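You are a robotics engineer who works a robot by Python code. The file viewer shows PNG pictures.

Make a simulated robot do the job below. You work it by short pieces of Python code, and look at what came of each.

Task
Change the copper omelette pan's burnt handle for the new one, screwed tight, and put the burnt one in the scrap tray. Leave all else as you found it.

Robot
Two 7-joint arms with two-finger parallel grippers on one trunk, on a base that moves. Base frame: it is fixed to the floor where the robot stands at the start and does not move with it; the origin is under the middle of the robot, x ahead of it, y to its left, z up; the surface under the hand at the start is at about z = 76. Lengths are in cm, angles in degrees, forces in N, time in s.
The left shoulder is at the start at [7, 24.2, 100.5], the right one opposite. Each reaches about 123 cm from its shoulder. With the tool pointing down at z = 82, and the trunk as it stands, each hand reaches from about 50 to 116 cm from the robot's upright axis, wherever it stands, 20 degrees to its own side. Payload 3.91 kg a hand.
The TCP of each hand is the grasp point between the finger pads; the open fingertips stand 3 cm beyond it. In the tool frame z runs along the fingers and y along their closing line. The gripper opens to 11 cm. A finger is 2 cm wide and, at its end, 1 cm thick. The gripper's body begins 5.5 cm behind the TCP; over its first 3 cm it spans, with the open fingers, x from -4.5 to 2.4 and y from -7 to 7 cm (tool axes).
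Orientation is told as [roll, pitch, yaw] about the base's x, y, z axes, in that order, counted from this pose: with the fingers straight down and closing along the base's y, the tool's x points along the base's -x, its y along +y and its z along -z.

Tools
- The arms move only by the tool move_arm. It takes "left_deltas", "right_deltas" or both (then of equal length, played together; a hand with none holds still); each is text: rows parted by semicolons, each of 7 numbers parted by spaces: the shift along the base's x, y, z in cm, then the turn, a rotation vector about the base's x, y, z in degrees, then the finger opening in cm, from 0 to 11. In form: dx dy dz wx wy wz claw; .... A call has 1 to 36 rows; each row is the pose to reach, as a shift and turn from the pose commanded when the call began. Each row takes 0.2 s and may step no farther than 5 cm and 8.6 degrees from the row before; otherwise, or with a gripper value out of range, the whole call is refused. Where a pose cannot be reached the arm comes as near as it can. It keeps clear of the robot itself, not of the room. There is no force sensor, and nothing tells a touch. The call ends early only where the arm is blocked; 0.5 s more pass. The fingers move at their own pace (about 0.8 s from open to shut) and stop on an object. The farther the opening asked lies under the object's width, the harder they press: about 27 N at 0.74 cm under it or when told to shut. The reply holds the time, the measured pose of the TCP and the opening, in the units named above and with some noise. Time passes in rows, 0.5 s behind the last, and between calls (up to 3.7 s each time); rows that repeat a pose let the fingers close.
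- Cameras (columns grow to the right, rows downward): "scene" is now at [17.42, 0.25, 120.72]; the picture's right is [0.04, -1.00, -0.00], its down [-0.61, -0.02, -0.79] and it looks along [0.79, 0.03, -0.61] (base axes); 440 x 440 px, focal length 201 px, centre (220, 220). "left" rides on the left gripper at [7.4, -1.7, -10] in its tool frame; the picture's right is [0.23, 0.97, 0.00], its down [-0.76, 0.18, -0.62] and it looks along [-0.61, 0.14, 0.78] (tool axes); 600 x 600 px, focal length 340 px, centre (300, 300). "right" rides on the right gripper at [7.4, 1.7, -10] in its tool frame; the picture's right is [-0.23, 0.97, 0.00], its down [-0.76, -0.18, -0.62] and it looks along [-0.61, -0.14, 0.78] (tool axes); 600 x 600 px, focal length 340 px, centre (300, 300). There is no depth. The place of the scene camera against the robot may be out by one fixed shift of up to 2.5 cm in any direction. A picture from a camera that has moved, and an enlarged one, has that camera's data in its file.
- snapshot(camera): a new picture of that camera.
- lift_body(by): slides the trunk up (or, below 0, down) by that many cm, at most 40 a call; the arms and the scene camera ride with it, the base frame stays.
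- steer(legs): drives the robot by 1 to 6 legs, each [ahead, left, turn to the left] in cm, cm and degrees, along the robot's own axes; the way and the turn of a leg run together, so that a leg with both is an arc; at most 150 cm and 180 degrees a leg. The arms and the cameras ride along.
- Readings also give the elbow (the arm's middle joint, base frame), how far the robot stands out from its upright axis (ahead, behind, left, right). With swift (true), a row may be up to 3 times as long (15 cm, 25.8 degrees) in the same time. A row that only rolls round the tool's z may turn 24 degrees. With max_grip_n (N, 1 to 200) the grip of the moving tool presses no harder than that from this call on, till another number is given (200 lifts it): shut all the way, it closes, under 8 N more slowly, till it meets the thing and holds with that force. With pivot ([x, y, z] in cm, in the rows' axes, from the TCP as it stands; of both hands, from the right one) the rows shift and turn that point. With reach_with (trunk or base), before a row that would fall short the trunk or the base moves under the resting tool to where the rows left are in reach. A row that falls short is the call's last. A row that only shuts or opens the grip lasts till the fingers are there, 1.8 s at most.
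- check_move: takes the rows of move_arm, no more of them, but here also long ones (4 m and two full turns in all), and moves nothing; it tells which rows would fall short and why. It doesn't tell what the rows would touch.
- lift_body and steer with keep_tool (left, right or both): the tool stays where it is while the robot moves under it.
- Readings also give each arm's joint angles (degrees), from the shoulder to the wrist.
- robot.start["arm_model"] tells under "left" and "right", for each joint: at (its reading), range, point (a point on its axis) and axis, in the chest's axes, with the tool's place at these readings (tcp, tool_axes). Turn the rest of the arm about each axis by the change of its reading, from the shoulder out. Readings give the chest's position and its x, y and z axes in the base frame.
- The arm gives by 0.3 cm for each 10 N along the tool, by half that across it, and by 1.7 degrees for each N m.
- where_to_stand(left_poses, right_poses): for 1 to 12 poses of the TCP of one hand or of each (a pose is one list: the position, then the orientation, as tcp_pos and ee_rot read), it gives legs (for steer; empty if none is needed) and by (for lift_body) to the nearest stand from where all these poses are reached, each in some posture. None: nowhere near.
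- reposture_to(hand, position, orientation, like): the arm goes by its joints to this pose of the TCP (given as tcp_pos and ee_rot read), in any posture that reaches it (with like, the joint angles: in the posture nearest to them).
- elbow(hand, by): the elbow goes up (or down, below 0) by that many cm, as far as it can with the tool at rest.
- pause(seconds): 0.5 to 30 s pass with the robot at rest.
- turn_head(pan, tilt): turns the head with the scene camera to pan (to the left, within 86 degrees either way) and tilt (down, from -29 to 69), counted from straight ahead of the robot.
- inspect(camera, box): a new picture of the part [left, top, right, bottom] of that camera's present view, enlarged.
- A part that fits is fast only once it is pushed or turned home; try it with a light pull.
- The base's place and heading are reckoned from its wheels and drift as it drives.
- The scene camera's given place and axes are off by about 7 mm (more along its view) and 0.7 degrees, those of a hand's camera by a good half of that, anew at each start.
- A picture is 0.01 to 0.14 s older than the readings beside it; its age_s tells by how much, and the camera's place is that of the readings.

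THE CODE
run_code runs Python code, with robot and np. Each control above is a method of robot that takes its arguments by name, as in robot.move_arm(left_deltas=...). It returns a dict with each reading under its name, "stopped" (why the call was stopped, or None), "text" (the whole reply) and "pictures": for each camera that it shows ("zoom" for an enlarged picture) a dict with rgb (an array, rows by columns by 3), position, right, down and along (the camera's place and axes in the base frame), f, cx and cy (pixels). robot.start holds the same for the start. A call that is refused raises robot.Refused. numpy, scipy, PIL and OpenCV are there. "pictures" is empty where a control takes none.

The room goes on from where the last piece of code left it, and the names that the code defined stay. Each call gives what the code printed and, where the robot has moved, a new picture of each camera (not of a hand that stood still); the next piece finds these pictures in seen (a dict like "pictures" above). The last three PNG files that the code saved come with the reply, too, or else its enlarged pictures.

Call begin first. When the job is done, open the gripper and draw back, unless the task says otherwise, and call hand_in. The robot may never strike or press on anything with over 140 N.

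Request:
begin()

```text
The code runs in /workdir/runs/start0.
clock: 0.0
left_tcp_pos: [70.71, 15.46, 94.68]
left_ee_rot: [0.1, 0.0, 0.0]
left_opening: 10.98
left_joint angles: [80.1, 40.9, -61.7, 111.5, -89.6, 112.8, -111.2]
left_elbow: [49.6, 57.14, 94.74]
right_tcp_pos: [64.31, -36.6, 99.84]
right_ee_rot: [0.0, 0.1, 0.0]
right_opening: 11.0
right_joint angles: [79.6, 62.7, -54.5, 117.2, 97.7, -115.2, 54.6]
right_elbow: [34.38, -70.72, 98.07]
trunk travel left (down, up): [-45.0, 49.0]
robot x, y, heading: [-0.19, 0.42, -0.2]
stands out: [76.6, 27.0, 66.4, 80.6]
chest position: [0.85, -0.18, 100.38]
chest axes: [[1.0, 0.0, -0.0091], [0.0, 1.0, 0.0014], [0.0091, -0.0014, 1.0]]
head pan, tilt: [2.1, 37.1]
at 0 s; pictures: scene, right, left
```

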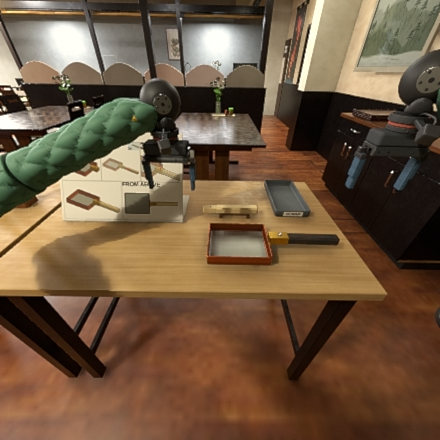

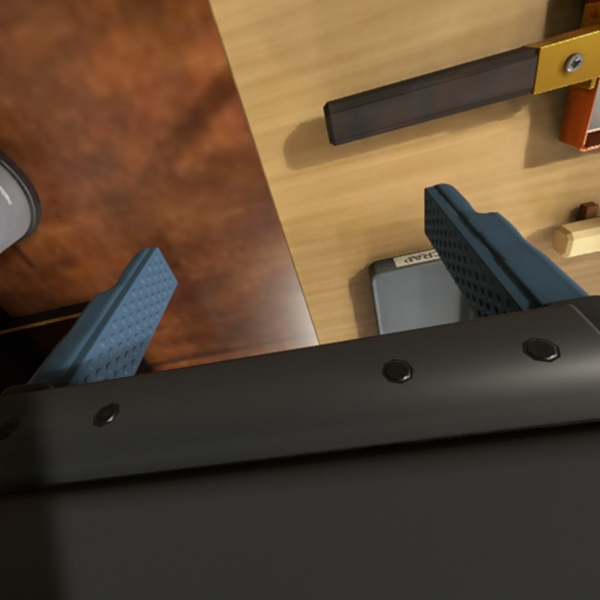

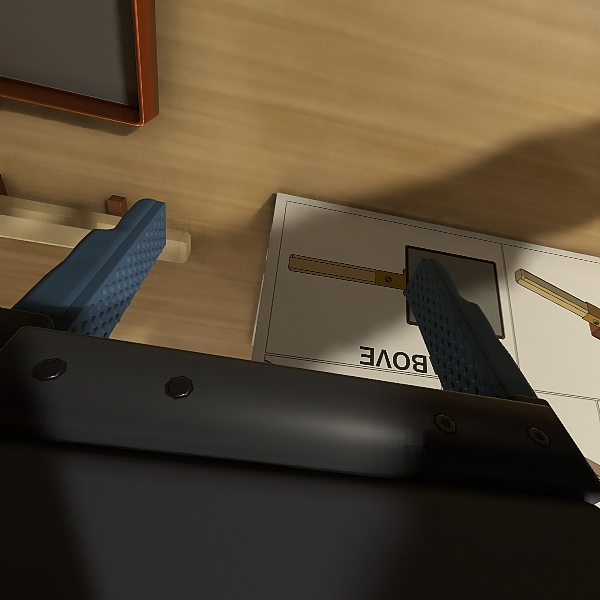

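```python
import numpy as np, json
from PIL import Image
print(robot.start.keys())
print(robot.start['arm_model'])
for k,v in robot.start['pictures'].items():
    print(k,{a:b for a,b in v.items() if a!='rgb'})
r=robot.inspect(camera='scene',box=[190,170,350,290])
print(r['text'])
r=robot.inspect(camera='scene',box=[50,130,210,250])
r=robot.inspect(camera='right',box=[450,0,600,150])
```

```text
dict_keys(['stopped', 'text', 'clock', 'left_tcp_pos', 'left_ee_rot', 'left_opening', 'left_joint angles', 'left_elbow', 'right_tcp_pos', 'right_ee_rot', 'right_opening', 'right_joint angles', 'right_elbow', 'trunk travel left (down, up)', 'robot x, y, heading', 'stands out', 'chest position', 'chest axes', 'head pan, tilt', 'pictures', 'arm_model'])
{'left': {'at': [80.08, 40.9, -61.71, 111.53, -89.62, 112.76, -111.24], 'range': [[-66.0, 170.0], [-23.0, 147.0], [-147.0, 147.0], [2.0, 144.0], [-164.0, 164.0], [-115.0, 115.0], [-172.0, 172.0]], 'point': [[6.09, 15.73, 0.11], [6.09, 24.39, 0.1], [18.19, 35.01, -1.92], [48.82, 57.32, -5.24], [57.5, 44.95, 1.13], [68.62, 15.8, 14.5], [68.71, 15.79, 9.0]], 'axis': [[0.0, -1.0, 0.0014], [0.1633, 0.0014, 0.9866], [-0.7457, -0.6545, 0.1243], [0.1623, -0.3595, -0.9189], [-0.3274, 0.8589, -0.3938], [0.9319, 0.3624, 0.0156], [-0.0173, 0.0015, 0.9998]], 'slides': [False, False, False, False, False, False, False], 'tcp': [68.94, 15.77, -4.49], 'tool_axes': [[-0.9999, -0.0001, -0.0173], [0.0, 1.0, -0.0015], [0.0173, -0.0015, -0.9998]]}, 'right': {'at': [79.6, 62.74, -54.49, 117.17, 97.68, -115.23, 54.6], 'range': [[-66.0, 170.0], [-23.0, 147.0], [-147.0, 147.0], [2.0, 144.0], [-164.0, 164.0], [-115.0, 115.0], [-172.0, 172.0]], 'point': [[6.09, -15.45, 0.15], [6.09, -24.11, 0.16], [13.41, -38.53, -1.09], [33.51, -70.8, -2.36], [44.63, -61.32,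 5.07], [62.17, -36.26, 19.79], [62.27, -36.27, 14.29]], 'axis': [[0.0, -1.0, 0.0014], [-0.1715, -0.0014, -0.9852], [0.4512, -0.889, -0.0773], [-0.3691, -0.2648, 0.8908], [0.5168, 0.7382, 0.4336], [0.8148, -0.5795, 0.0154], [0.0173, -0.0022, -0.9998]], 'slides': [False, False, False, False, False, False, False], 'tcp': [62.5, -36.3, 0.79], 'tool_axes': [[-0.9999, 0.0003, -0.0173], [0.0003, 1.0, -0.0022], [0.0173, -0.0022, -0.9998]]}}
scene {'position': array([ 17.42,   0.25, 120.72]), 'right': array([ 0.0369, -0.9993, -0.0017]), 'down': array([-0.61  , -0.0212, -0.7921]), 'along': array([ 0.7915,  0.0303, -0.6104]), 'f': 201.4, 'cx': 220.0, 'cy': 220.0, 'age_s': 0.116}
right {'position': array([ 56.98, -35.02, 109.89]), 'right': array([ 2.269e-01,  9.739e-01, -1.000e-04]), 'down': array([ 0.7606, -0.1772,  0.6245]), 'along': array([ 0.6083, -0.1418, -0.781 ]), 'f': 339.5, 'cx': 300.0, 'cy': 300.0, 'age_s': 0.121}
left {'position': array([ 63.21,  13.71, 104.75]), 'right': array([-2.278e-01,  9.737e-01,  2.000e-04]), 'down': array([0.7608, 0.1778, 0.6241]), 'along': array([ 0.6076,  0.1423, -0.7814]), 'f': 339.5, 'cx': 300.0, 'cy': 300.0, 'age_s': 0.121}
2.75 times; it has an f, cx and cy of its own
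at 0 s; pictures: 002_zoom.png, 003_zoom.png, 004_zoom.png
```

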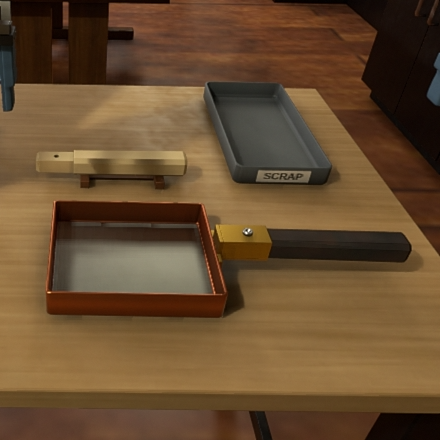

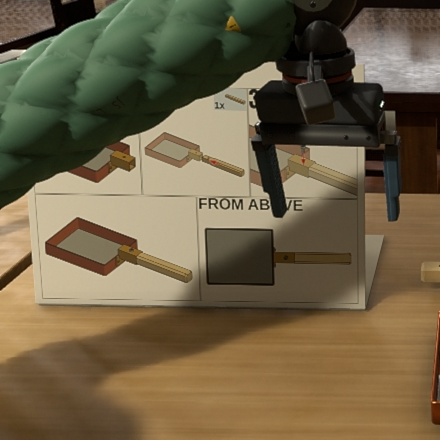

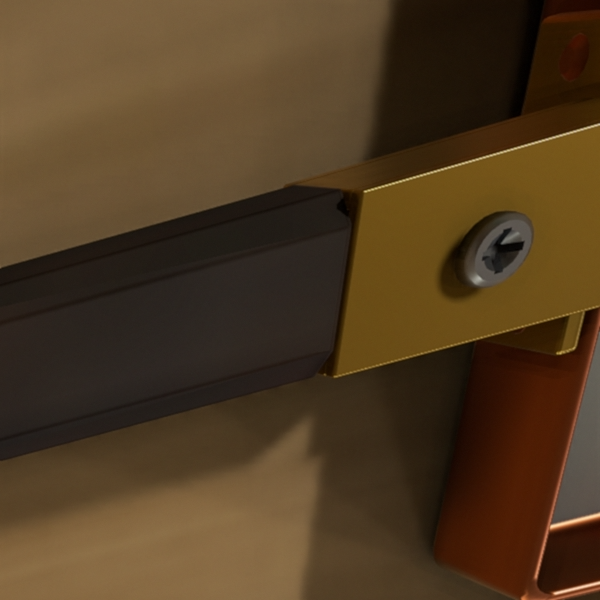

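```python
def rows(lst): return ';'.join(' '.join('%.3f'%x for x in r) for r in lst)
def show(r):
    print({k:r[k] for k in r if k not in('pictures','text','arm_model','chest axes')})
r=robot.move_arm(left_deltas=rows([[-1.0*i,2*i,3.5*i,0,0,0,11] for i in range(1,9)]))
show(r)
r=robot.inspect(camera='scene',box=[55,130,195,230])
r=robot.snapshot(camera='scene')
```

```text
{'stopped': None, 'clock': 2.8, 'left_tcp_pos': [62.51, 31.78, 122.58], 'left_ee_rot': [0.1, 0.1, 0.0], 'left_opening': 10.98, 'left_joint angles': [128.4, 56.2, -91.2, 105.4, -60.0, 112.8, -124.8], 'left_elbow': [33.33, 67.16, 121.01], 'right_tcp_pos': [64.3, -36.49, 99.98], 'right_ee_rot': [0.0, 0.1, 0.0], 'right_opening': 11.0, 'right_joint angles': [79.5, 62.6, -54.4, 116.9, 97.7, -115.3, 54.5], 'right_elbow': [34.34, -70.65, 97.58], "left joints allow a turn about the tool's z of": [40.0, -310.0], 'trunk travel left (down, up)': [-45.0, 49.0], 'robot x, y, heading': [-0.19, 0.42, -0.2], 'stands out': [70.9, 27.0, 75.5, 80.5], 'chest position': [0.82, -0.08, 100.43], 'head pan, tilt': [2.1, 37.1]}
at 3 s; pictures: scene, left, 006_zoom.png
```

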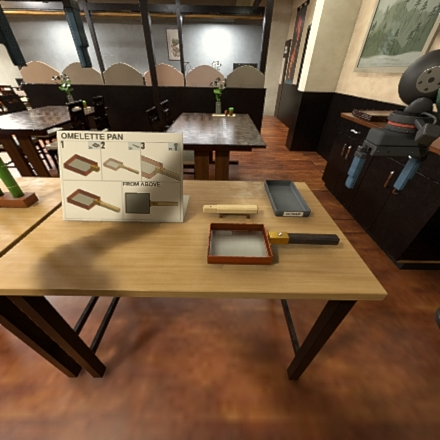

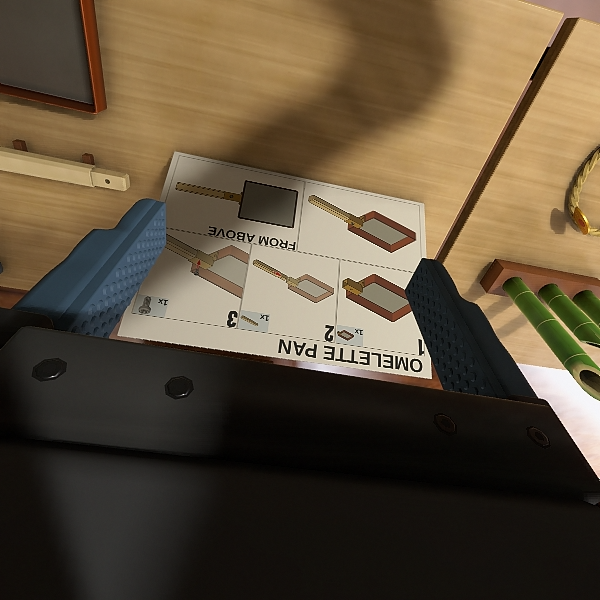

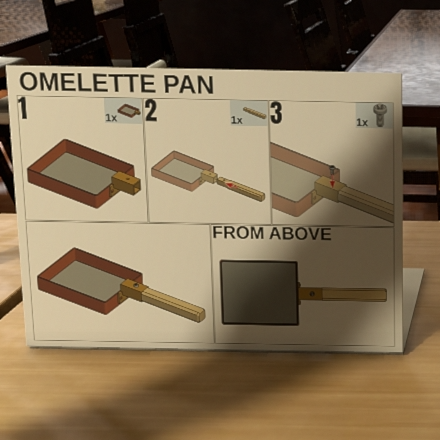

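```python
def save(p,name): Image.fromarray(p['rgb']).save(name)
r=robot.inspect(camera='left',box=[120,220,300,350]); 
Image.fromarray(r['pictures']['zoom']['rgb']).rotate(180).save('card.png')
ims=[]
for pan,tilt in [(50,35),(-50,35)]:
    r=robot.turn_head(pan=pan,tilt=tilt)
    print(r['pictures'].keys())
    p=robot.snapshot(camera='scene')['pictures']['scene']
    Image.fromarray(p['rgb']).resize((880,880),Image.LANCZOS).save(f'head{pan}.png')
r=robot.turn_head(pan=0,tilt=37)
```

```text
dict_keys([])
dict_keys([])
at 8 s; pictures: scene, card.png, head50.png, head-50.png
```

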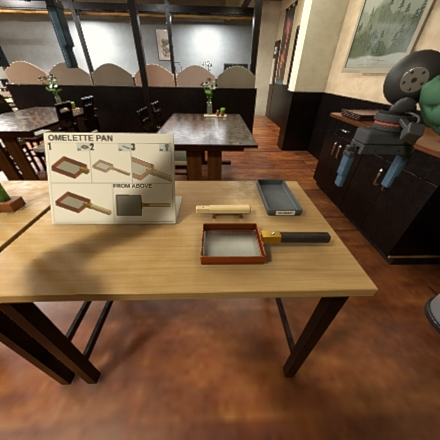

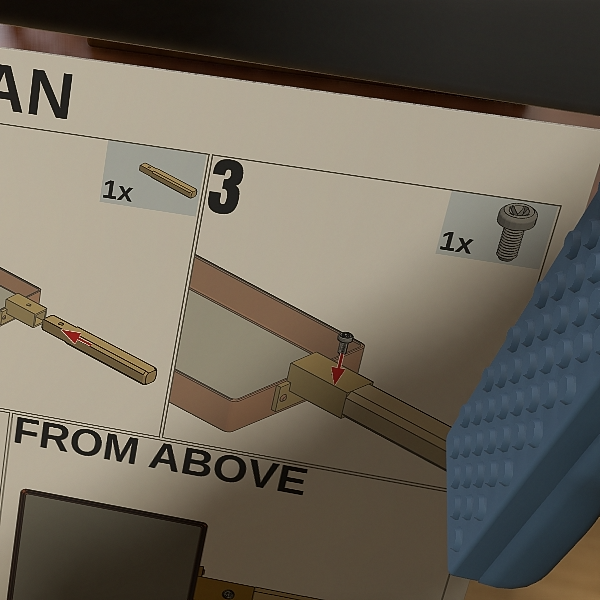

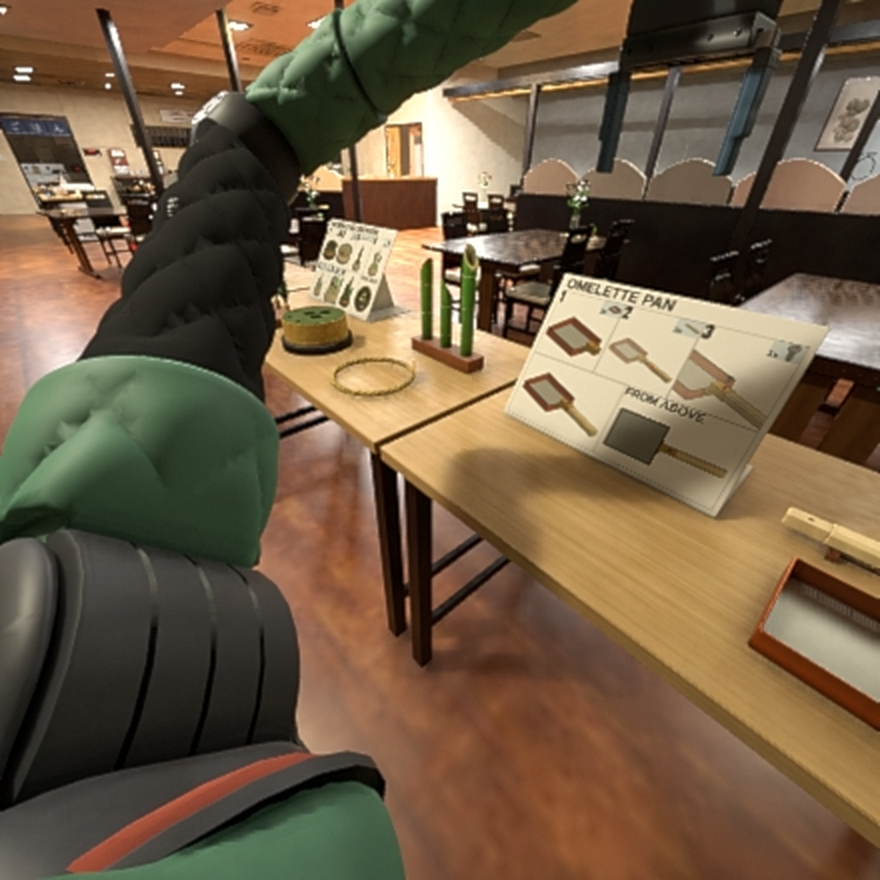

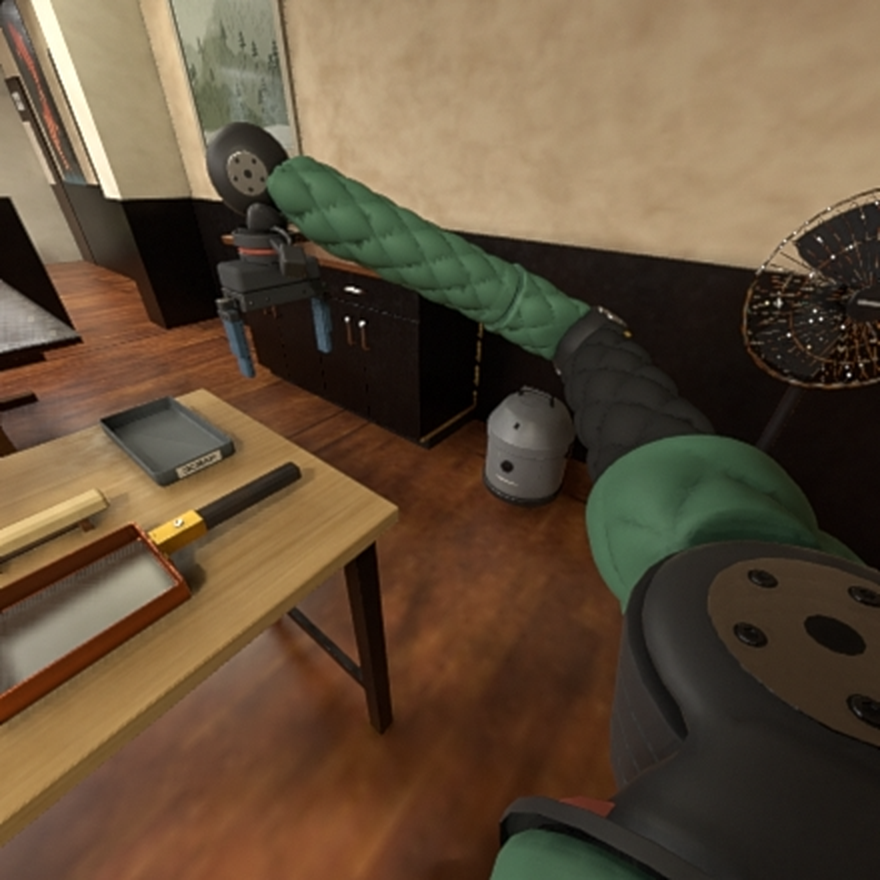

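```python
r=robot.lift_body(by=35); show(r)
r=robot.turn_head(pan=20,tilt=45)
p=robot.snapshot(camera='scene')['pictures']['scene']
Image.fromarray(p['rgb']).resize((880,880),Image.LANCZOS).save('a.png')
r=robot.turn_head(pan=60,tilt=35)
p=robot.snapshot(camera='scene')['pictures']['scene']
Image.fromarray(p['rgb']).resize((880,880),Image.LANCZOS).save('b.png')
r=robot.turn_head(pan=-35,tilt=30)
p=robot.snapshot(camera='scene')['pictures']['scene']
Image.fromarray(p['rgb']).resize((880,880),Image.LANCZOS).save('c.png')
```

```text
{'stopped': None, 'clock': 13.0, 'left_tcp_pos': [62.52, 31.76, 157.5], 'left_ee_rot': [0.1, 0.1, 0.0], 'left_opening': 10.98, 'left_joint angles': [128.5, 56.4, -91.3, 105.8, -59.8, 112.7, -124.7], 'left_elbow': [32.92, 67.33, 156.2], 'right_tcp_pos': [64.45, -36.41, 134.92], 'right_ee_rot': [0.0, 0.1, 0.0], 'right_opening': 11.0, 'right_joint angles': [79.4, 62.8, -54.3, 117.3, 97.8, -115.2, 54.6], 'right_elbow': [34.26, -71.04, 132.32], 'trunk travel left (down, up)': [-80.0, 14.0], 'robot x, y, heading': [-0.19, 0.42, -0.2], 'stands out': [71.0, 27.0, 75.6, 80.6], 'chest position': [1.15, -0.13, 135.41], 'head pan, tilt': [0.1, 37.0]}
at 18 s; pictures: scene, right, left, a.png, b.png, c.png
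```

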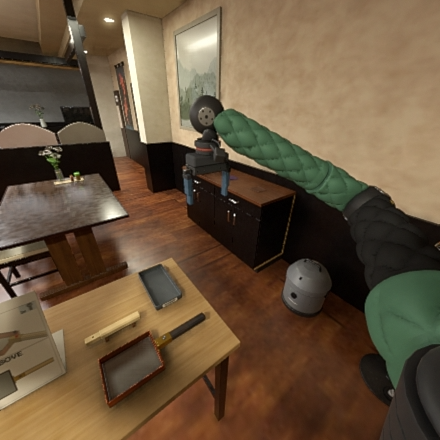

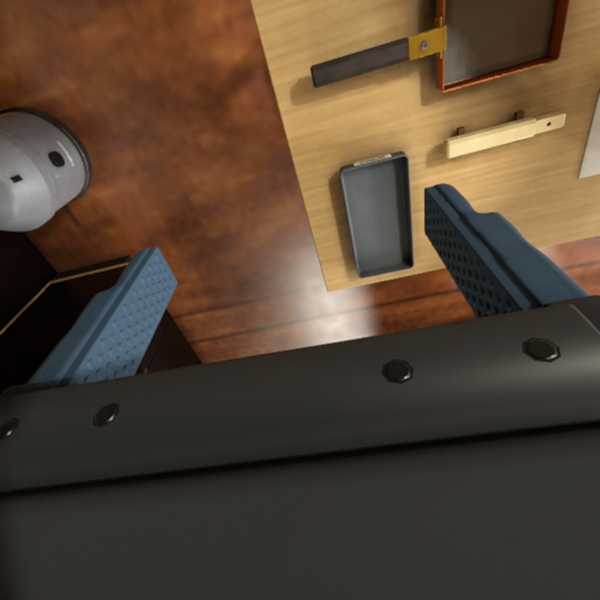

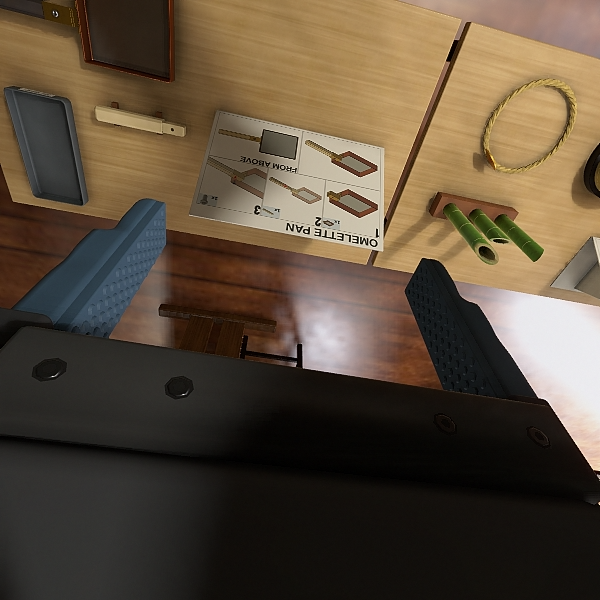

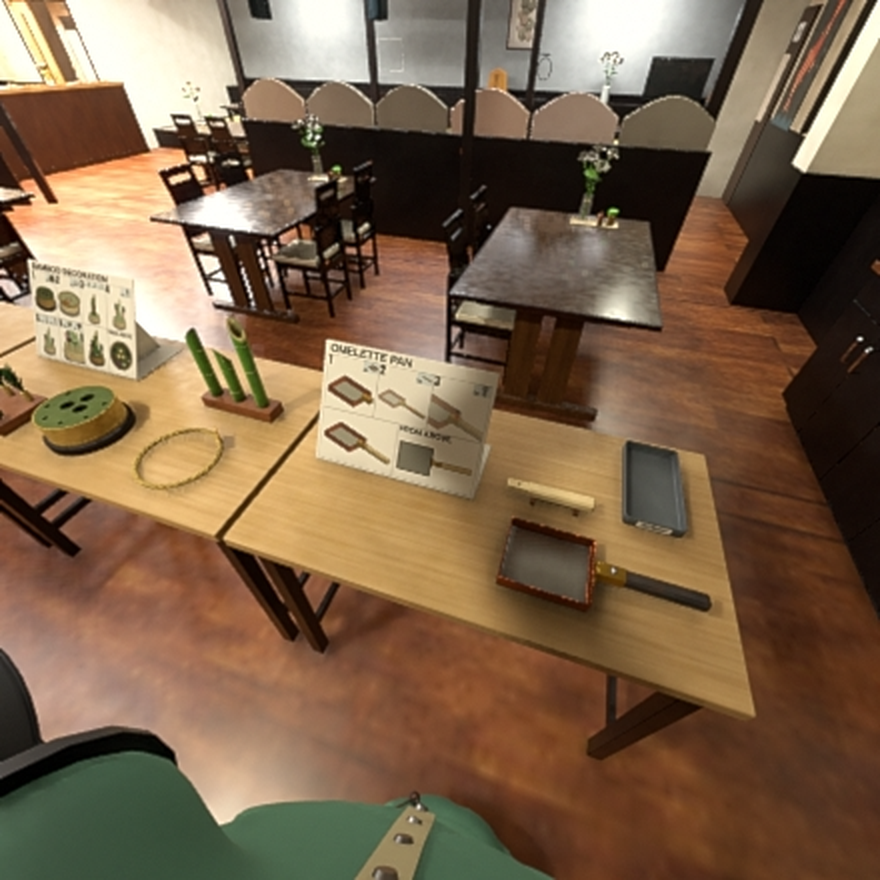

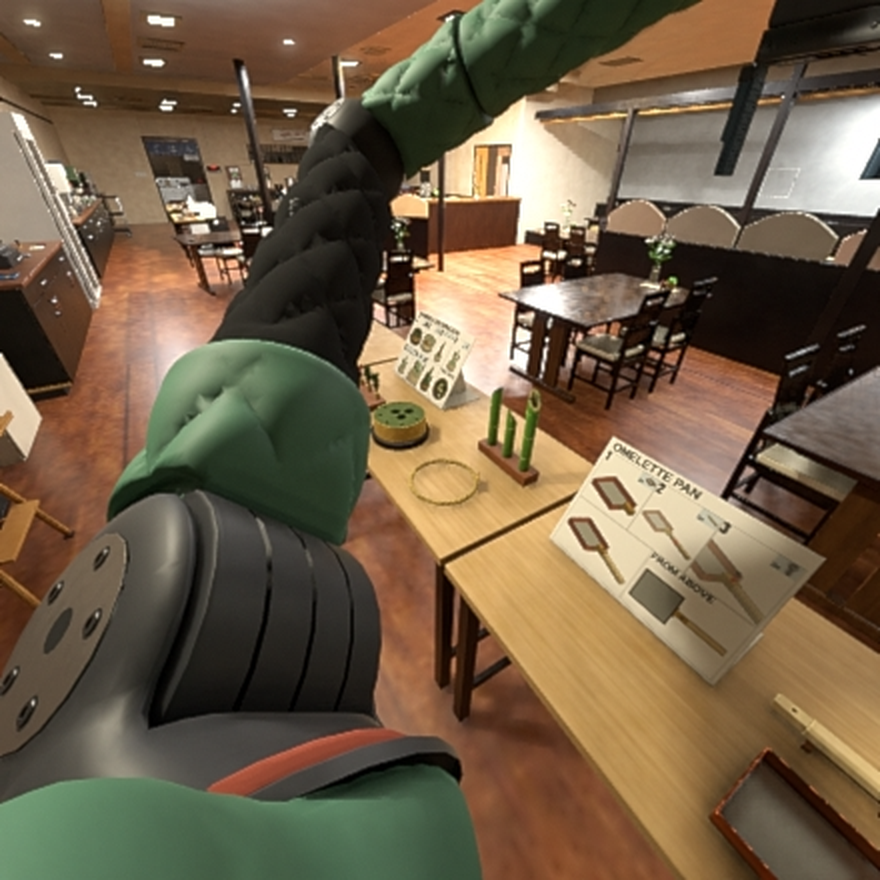

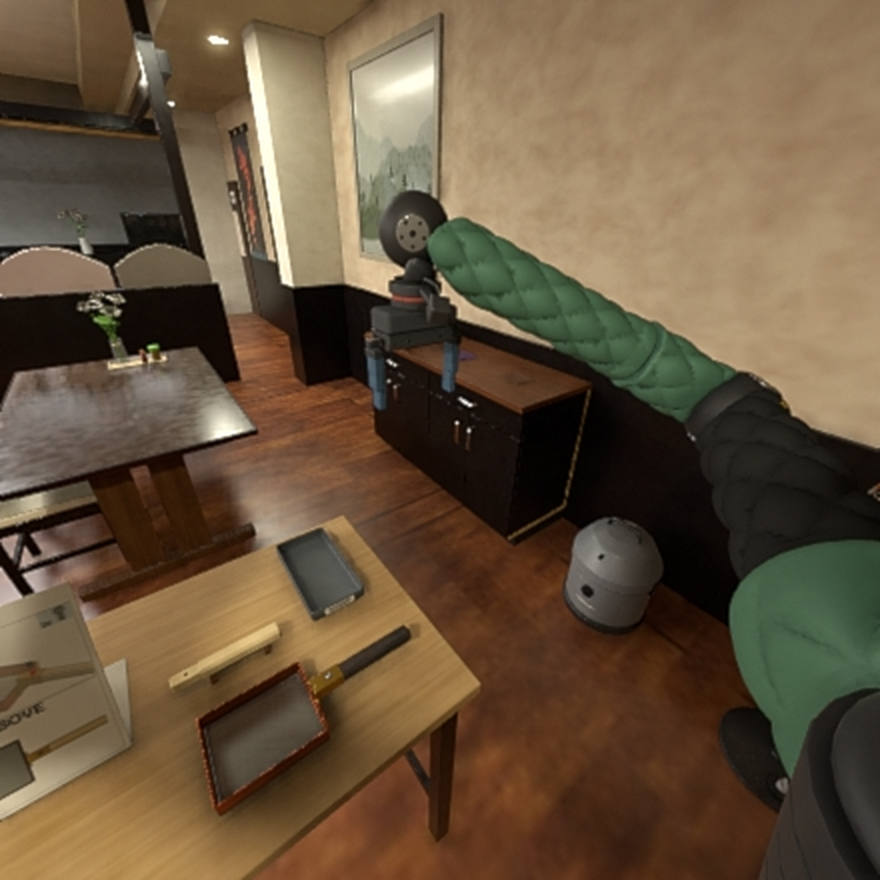

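```python
r=robot.move_arm(left_deltas=rows([[0,-1.0*i,-4.0*i,0,0,0,11] for i in range(1,10)]))
show(r)
r=robot.turn_head(pan=65,tilt=28)
p=robot.snapshot(camera='scene')['pictures']['scene']
Image.fromarray(p['rgb']).resize((880,880),Image.LANCZOS).save('a.png')
r=robot.inspect(camera='scene',box=[130,150,260,280])
save(r['pictures']['zoom'],'b.png')
```

```text
{'stopped': None, 'clock': 20.8, 'left_tcp_pos': [62.79, 22.62, 121.62], 'left_ee_rot': [0.1, 0.1, 0.0], 'left_opening': 10.98, 'left_joint angles': [108.7, 56.0, -104.8, 124.7, -81.3, 84.8, -113.1], 'left_elbow': [38.64, 67.13, 145.15], 'right_tcp_pos': [64.45, -36.58, 134.91], 'right_ee_rot': [0.1, 0.1, 0.0], 'right_opening': 11.0, 'right_joint angles': [79.5, 62.8, -54.3, 117.3, 97.9, -115.3, 54.7], 'right_elbow': [34.4, -71.07, 132.85], "left joints allow a turn about the tool's z of": [50.0, -290.0], 'trunk travel left (down, up)': [-80.0, 14.0], 'robot x, y, heading': [-0.19, 0.42, -0.2], 'stands out': [71.0, 27.0, 75.6, 80.6], 'chest position': [1.17, -0.06, 135.37], 'head pan, tilt': [-35.0, 30.1]}
at 23 s; pictures: scene, left, a.png, b.png
```

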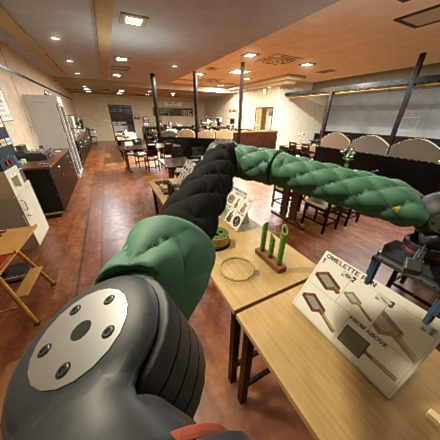

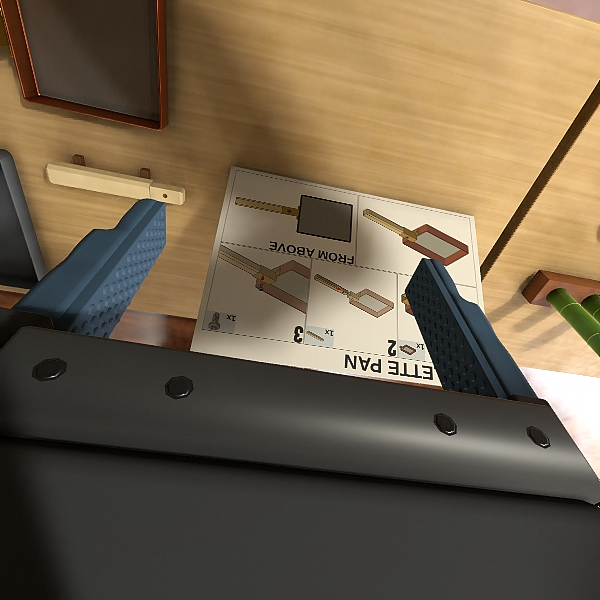

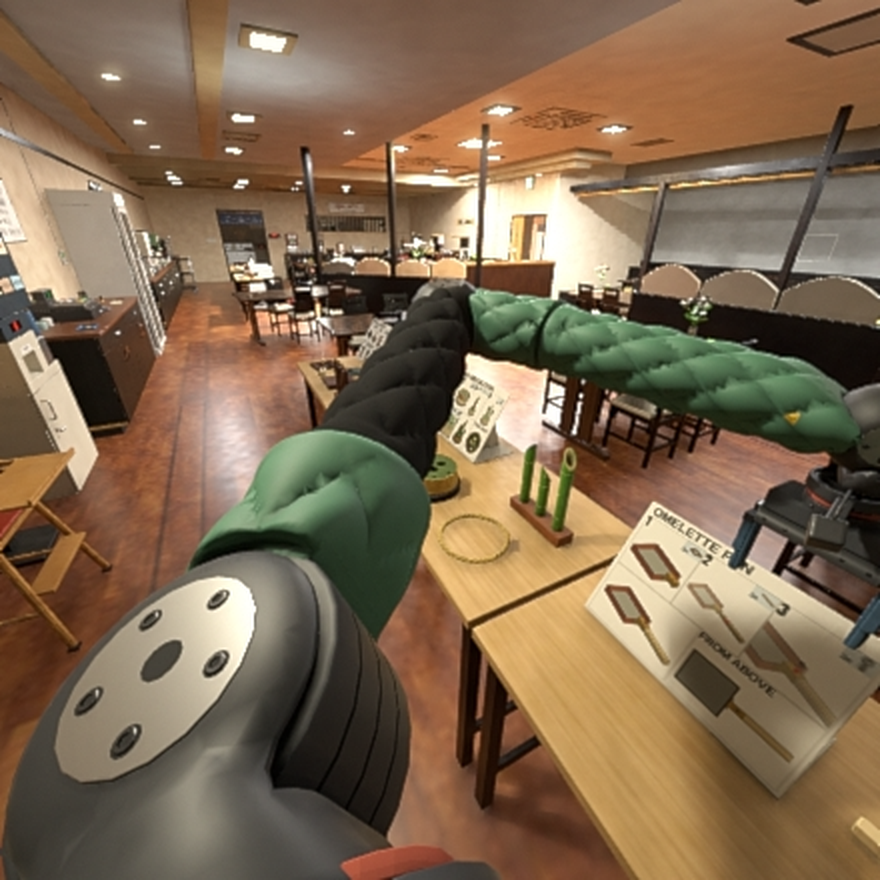

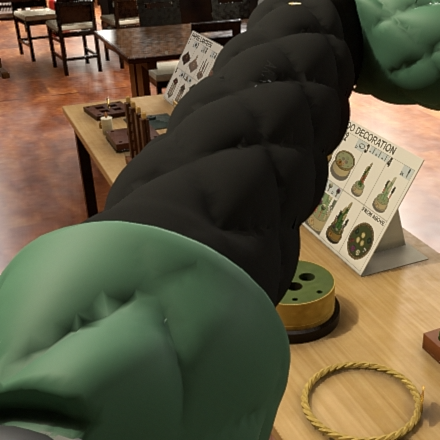

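```python
r=robot.elbow(hand='left',by=-30)
show(r)
p=robot.snapshot(camera='scene')['pictures']['scene']
Image.fromarray(p['rgb']).resize((880,880),Image.LANCZOS).save('a.png')
r=robot.inspect(camera='scene',box=[140,150,230,240])
save(r['pictures']['zoom'],'b.png')
```

```text
{'stopped': None, 'clock': 25.9, 'left_tcp_pos': [62.78, 22.62, 121.6], 'left_ee_rot': [0.1, 0.1, 0.0], 'left_opening': 10.98, 'left_joint angles': [62.0, 49.2, -49.3, 124.8, -95.3, 115.2, -112.1], 'left_elbow': [40.91, 63.38, 120.02], 'left hand out of reach, approached as far as the arm can': 'row 1', 'right_tcp_pos': [64.38, -36.52, 134.88], 'right_ee_rot': [0.1, 0.1, 0.0], 'right_opening': 11.0, 'right_joint angles': [79.3, 62.9, -54.3, 117.4, 97.8, -115.1, 54.7], 'right_elbow': [33.98, -71.02, 132.74], 'trunk travel left (down, up)': [-80.0, 14.0], 'robot x, y, heading': [-0.19, 0.42, -0.2], 'stands out': [70.9, 27.0, 72.7, 80.7], 'chest position': [1.18, -0.13, 135.61], 'head pan, tilt': [65.0, 28.0]}
at 26 s; pictures: scene, a.png, b.png
```

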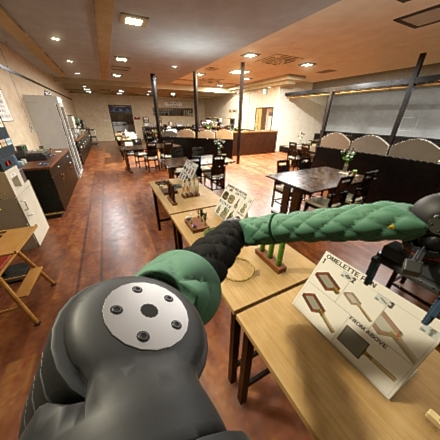

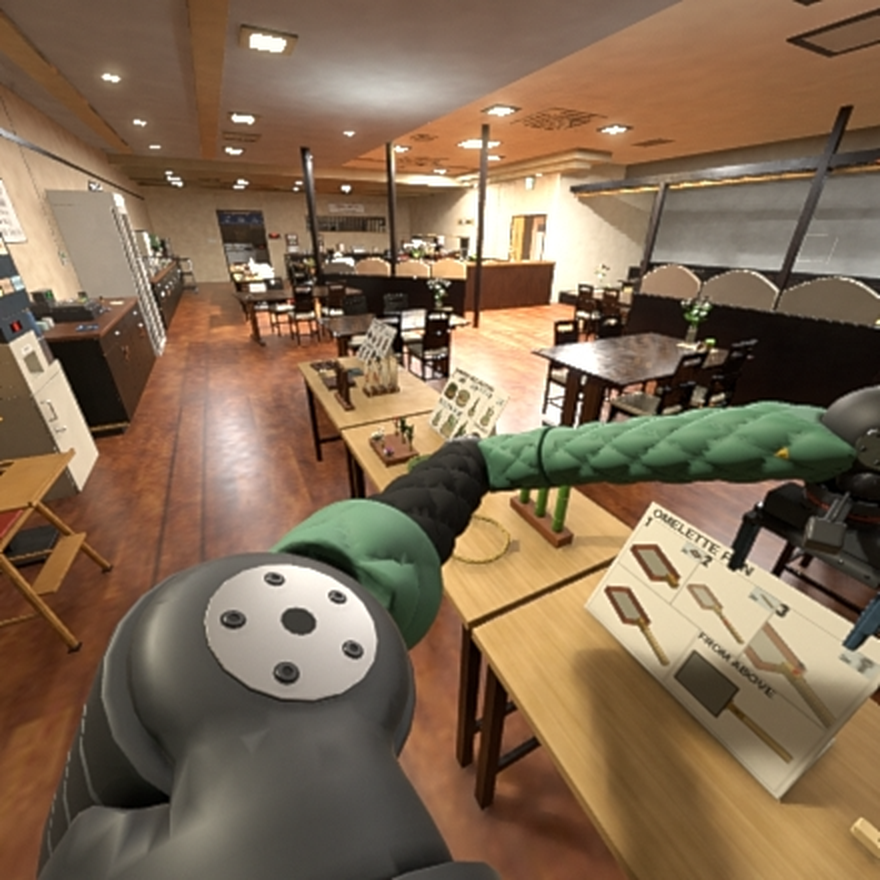

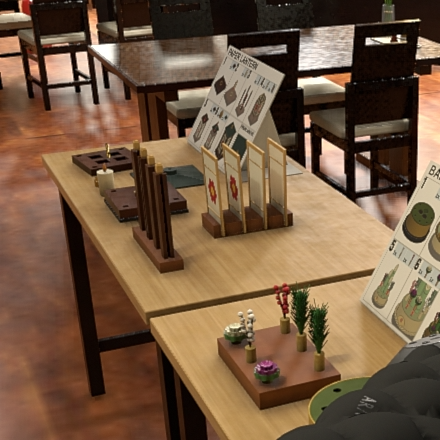

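```python
r=robot.inspect(camera='scene',box=[145,170,195,220])
Image.fromarray(r['pictures']['zoom']['rgb']).resize((880,880),Image.LANCZOS).save('a.png')
r=robot.turn_head(pan=-35,tilt=30)
r=robot.inspect(camera='scene',box=[180,140,300,260])
Image.fromarray(r['pictures']['zoom']['rgb']).resize((880,880),Image.LANCZOS).save('b.png')
r=robot.turn_head(pan=0,tilt=50)
r=robot.inspect(camera='scene',box=[40,100,340,400])
Image.fromarray(r['pictures']['zoom']['rgb']).resize((880,880),Image.LANCZOS).save('c.png')
```

```text
at 29 s; pictures: scene, a.png, b.png, c.png
```

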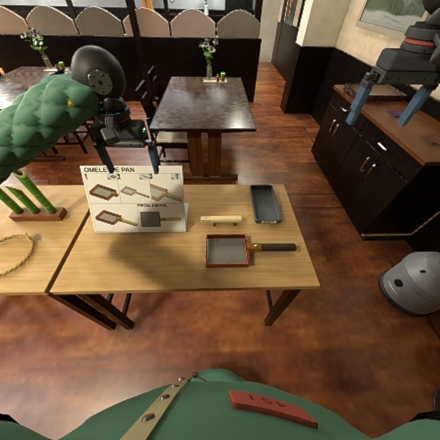

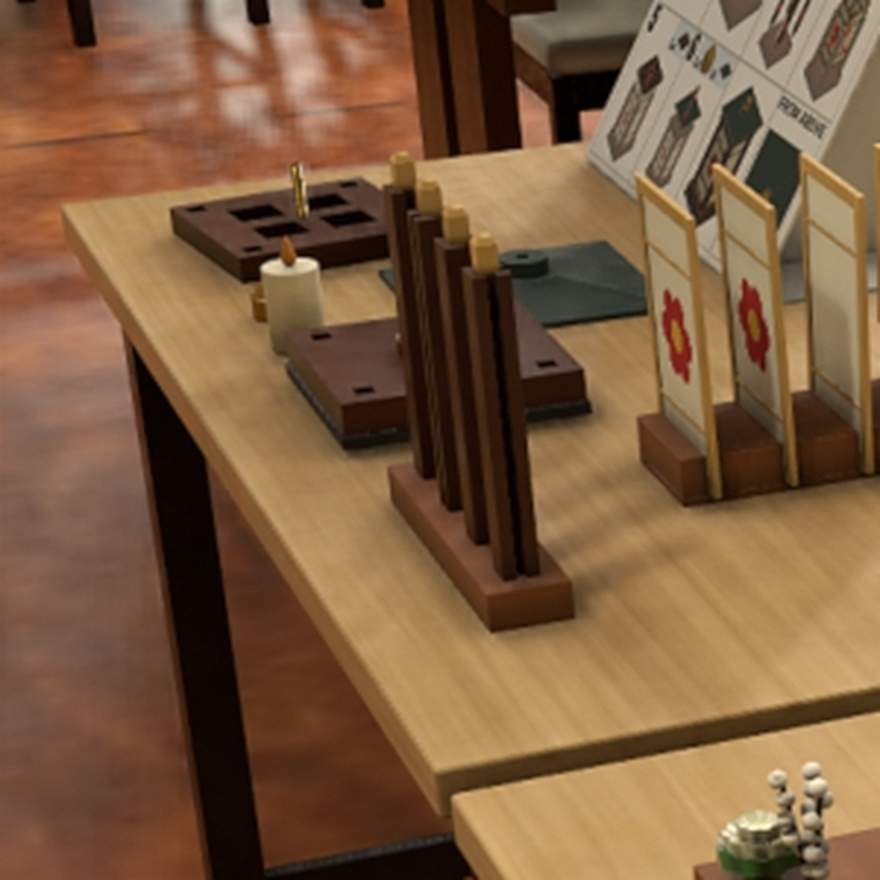

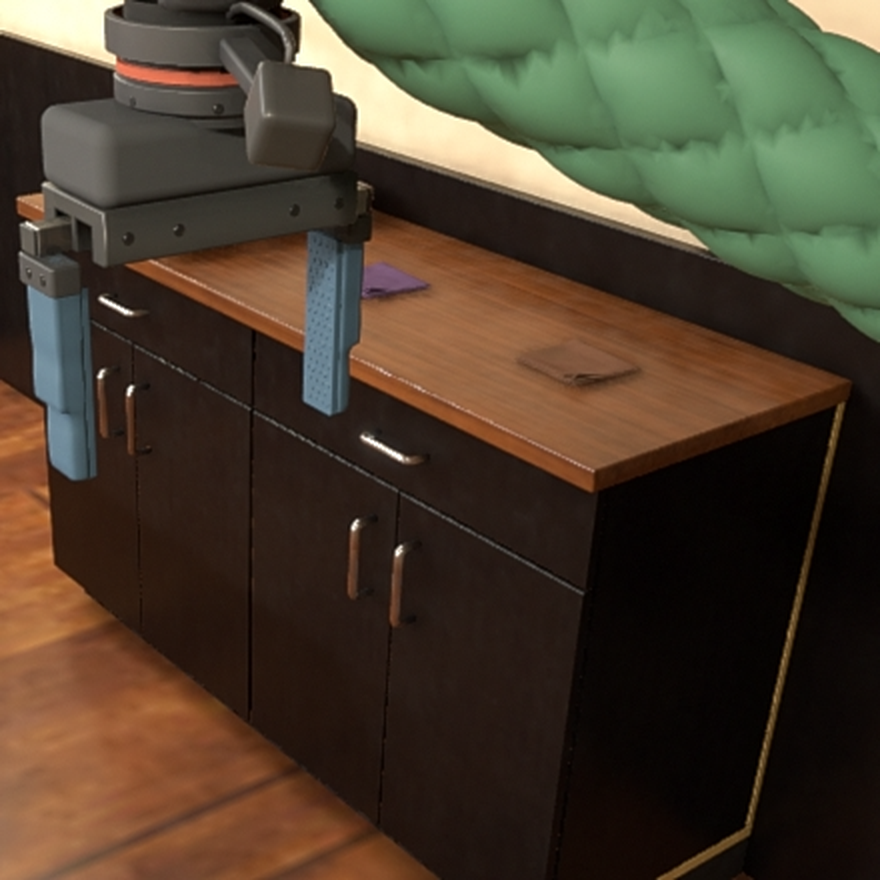

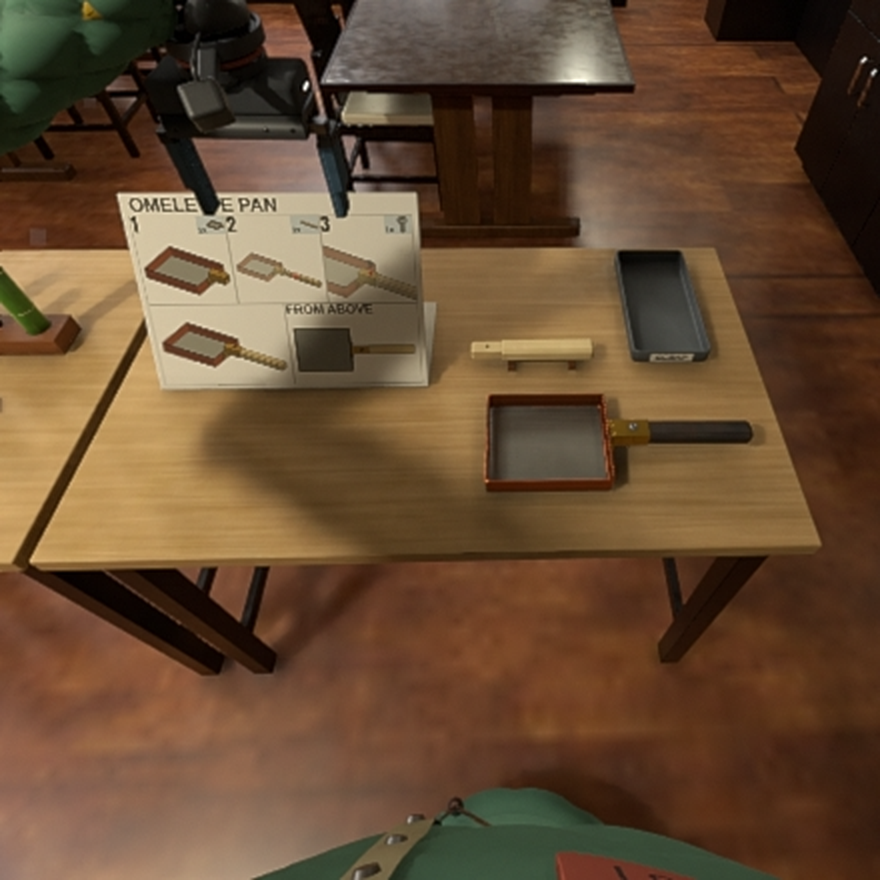

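```python
from scipy.spatial.transform import Rotation as Rot
from PIL import ImageDraw
import cv2
R0=np.diag([-1.,1,-1])
def rpy2R(e): return Rot.from_euler('xyz',e,degrees=True).as_matrix()@R0
def R2rpy(R): return Rot.from_matrix(R@R0.T).as_euler('xyz',degrees=True)
def ray(p,u,v):
    d=p['along']+p['right']*(u-p['cx'])/p['f']+p['down']*(v-p['cy'])/p['f']
    return np.array(p['position'],float),d/np.linalg.norm(d)
def hit(p,u,v,z):
    o,d=ray(p,u,v); return o+d*(z-o[2])/d[2]
def proj(p,X):
    q=np.array(X,float)-p['position']; w=q@p['along']
    return np.array([p['cx']+p['f']*(q@p['right'])/w,p['cy']+p['f']*(q@p['down'])/w])
def tri(obs):
    A=np.zeros((3,3));b=np.zeros(3)
    for p,u,v in obs:
        o,d=ray(p,u,v);M=np.eye(3)-np.outer(d,d);A+=M;b+=M@o
    X=np.linalg.solve(A,b)
    return X,[np.round(proj(p,X)-[u,v],1) for p,u,v in obs]
np.set_printoptions(precision=3,suppress=True)
S=robot.start['pictures']
print('screw',tri([(S['right'],574,62),(S['scene'],280,234.5),(seen['scene'],256,245.5)]))
for n,(u,v) in dict(pan_nl=(207,256.5),pan_nr=(272.5,257),pan_fr=(264,224),pan_fl=(209,223)).items(): print(n,hit(S['scene'],u,v,79.5))
for n,(u,v) in dict(old_end=(339,239),new_l=(203,209),new_r=(258,209),newhole=(210,206.5)).items(): print(n,hit(S['scene'],u,v,79.5))
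for n,(u,v) in dict(tray_nl=(274,214),tray_nr=(310,214),tray_fr=(292,180),tray_fl=(264,180)).items(): print(n,hit(S['scene'],u,v,78))
for n,(u,v) in dict(card_l=(63,220),card_r=(183,222),tab_nr=(386,294),tab_fr=(308,182),tab_nl=(0,289)).items(): print(n,hit(S['scene'],u,v,76))
```

```text
screw (array([ 63.216, -15.893,  79.796]), [array([ 2.8, -2.8]), array([-0.7,  1.5]), array([ 0.7, -1.2])])
pan_nl [54.524  5.224 79.5  ]
pan_nr [ 54.972 -12.507  79.5  ]
pan_fr [ 69.229 -12.148  79.5  ]
pan_fl [69.128  5.853 79.5  ]
old_end [ 62.823 -33.522  79.5  ]
new_l [77.157  8.669 79.5  ]
new_r [ 77.84  -11.161  79.5  ]
newhole [78.86   6.267 79.5  ]
tray_nl [ 77.039 -16.991  78.   ]
tray_nr [ 77.488 -29.969  78.   ]
tray_fr [104.599 -30.139  78.   ]
tray_fl [104.161 -17.067  78.   ]
card_l [73.422 59.671 76.   ]
card_r [73.77  15.713 76.   ]
tab_nr [ 47.03  -39.433  76.   ]
tab_fr [106.796 -38.721  76.   ]
tab_nl [44.976 56.899 76.   ]
at 29 s; pictures: none, as the robot has not moved
```

```python
ST={}
def upd(r):
    for k in r:
        if k not in('pictures','text'): ST[k]=r[k]
    return r
def now():
    return upd(robot.pause(seconds=0.5))
def pose(h): return np.array(ST[h+'_tcp_pos'],float),rpy2R(ST[h+'_ee_rot'])
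GRIP={'left':11,'right':11}
def brief(r,h=None):
    for hh in ([h] if h else ['left','right']):
        print(hh,r[hh+'_tcp_pos'],r[hh+'_ee_rot'],'open',r[hh+'_opening'],'q',r[hh+'_joint angles'],'elb',r[hh+'_elbow'])
    ex={k:r[k] for k in r if k not in robot.start or k=='stopped'}
    print('  t',r['clock'],ex)
def plan(dp,rv,g,step=3.0,astep=6.0,hold=0):
    dp=np.array(dp,float);rv=np.array(rv,float)
    n=int(max(1,np.ceil(np.linalg.norm(dp)/step-1e-6),np.ceil(np.linalg.norm(rv)/astep-1e-6)))
    L=[list(dp*i/n)+list(rv*i/n)+[g] for i in range(1,n+1)]
    return L+[L[-1]]*hold
def rel(h,dp=(0,0,0),rv=(0,0,0),g=None,step=3.0,astep=6.0,hold=0,quiet=False,**kw):
    if g is not None: GRIP[h]=g
    L=plan(dp,rv,GRIP[h],step,astep,hold)
    if len(L)>36:
        rel(h,np.array(dp)/2,np.array(rv)/2,None,step,astep,0,True,**kw)
        return rel(h,np.array(dp)/2,np.array(rv)/2,None,step,astep,hold,quiet,**kw)
    r=upd(robot.move_arm(**{h+'_deltas':rows(L)},**kw))
    if not quiet or r['stopped']: brief(r,h)
    return r
def goto(h,p=None,e=None,R=None,**kw):
    p0,Rc=pose(h)
    if e is not None: R=rpy2R(e)
    rv=np.zeros(3) if R is None else np.degrees(Rot.from_matrix(R@Rc.T).as_rotvec())
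    dp=np.zeros(3) if p is None else np.array(p,float)-p0
    return rel(h,dp,rv,**kw)
def snap(c): return robot.snapshot(camera=c)['pictures'][c]
def zoom(c,u,v,half):
    W=440 if c=='scene' else 600
    u=int(round(min(max(u,half),W-half)));v=int(round(min(max(v,half),W-half)))
    return robot.inspect(camera=c,box=[u-half,v-half,u+half,v+half])['pictures']['zoom']
now()
r=goto('left',[98,36,125],[0,25,0])
```

```text
left [98.0, 35.85, 124.92] [0.2, 24.8, 0.1] open 10.98 q [96.9, 29.3, -96.4, 47.0, -75.8, 114.9, -160.7] elb [55.84, 47.43, 141.46]
  t 33.7 {'stopped': None, "left joints allow a turn about the tool's z of": [0.0, -340.0]}
at 34 s; pictures: scene, left
```

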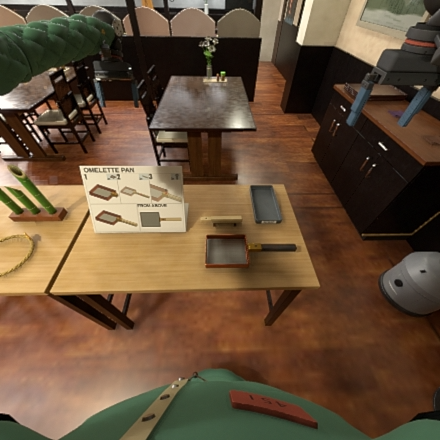

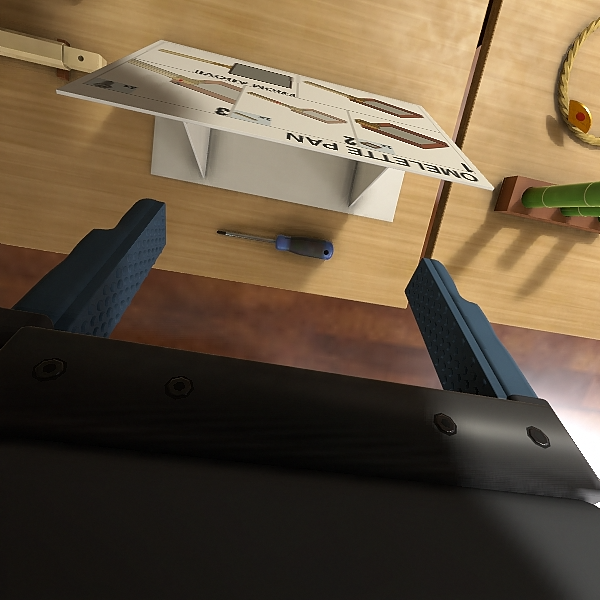

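```python
P1=seen['left']
z=zoom('left',276,243,70); Z1=z
print('tip',hit(P1,218,232,77),'butt',hit(P1,333,251,77.4),'neck',hit(P1,277,242,77.4))
print('base',hit(P1,151,174,76),hit(P1,393,222,76))
print('card bottom',hit(P1,162,41,76),hit(P1,424,109,76))
print('table far',hit(P1,0,243,76),hit(P1,600,338,76))
print('card top',tri([(P1,56,93),(S['scene'],183,134)]))
print('card top L',tri([(P1,493,189),(seen['scene'],79.5,166)]))
print('card top R',tri([(P1,56,93),(seen['scene'],183,166)]))
```

```text
tip [100.042  26.624  77.   ] butt [99.188 46.782 77.4  ] neck [99.64  36.766 77.4  ]
base [93.098 14.542 76.   ] [92.006 56.651 76.   ]
card bottom [73.811 14.073 76.   ] [73.009 56.768 76.   ]
table far [109.09   -7.731  76.   ] [105.672 107.44   76.   ]
card top (array([ 89.1  ,  15.063, 102.338]), [array([7.1, 0.3]), array([ 1.3, -0.8])])
card top L (array([ 87.612,  57.691, 102.251]), [array([12.2, -1.3]), array([3.1, 0.8])])
card top R (array([ 88.923,  15.045, 102.116]), [array([ 8.4, -1.1]), array([ 1.3, -0.9])])
at 34 s; pictures: 042_zoom.png
```

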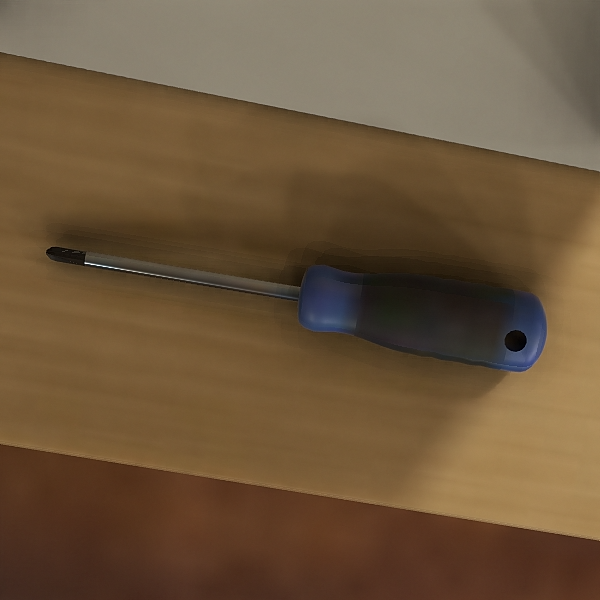

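```python
r=goto('left',[66,28,130],[0,0,0])
r=upd(robot.lift_body(by=13)); brief(r)
r=upd(robot.turn_head(pan=0,tilt=69))
print(robot.where_to_stand(right_poses=[[99.6,38.5,79.2,0,0,90],[99.6,38.5,110,0,0,90]]))
```

```text
left [65.7, 28.19, 129.98] [-0.2, 0.2, -0.1] open 10.98 q [105.3, 60.0, -91.8, 118.9, -77.9, 95.9, -120.7] elb [36.08, 69.25, 143.36]
  t 37.2 {'stopped': None, "left joints allow a turn about the tool's z of": [50.0, -290.0]}
left [65.73, 28.25, 142.97] [-0.2, 0.2, -0.1] open 10.98 q [105.5, 60.0, -91.9, 118.9, -77.7, 95.9, -120.7] elb [36.16, 69.07, 156.52]
right [64.54, -36.62, 147.86] [0.0, 0.1, 0.0] open 11.0 q [79.8, 63.0, -54.7, 117.3, 98.0, -115.1, 54.7] elb [34.17, -70.89, 145.67]
  t 39.3 {'stopped': None}
{'stopped': None, 'text': 'legs: [[22.5, 22.5, 0.0]]\nby: -30.0', 'legs': [[22.5, 22.5, 0.0]], 'by': -30.0, 'pictures': {}}
at 40 s; pictures: scene, right, left
```

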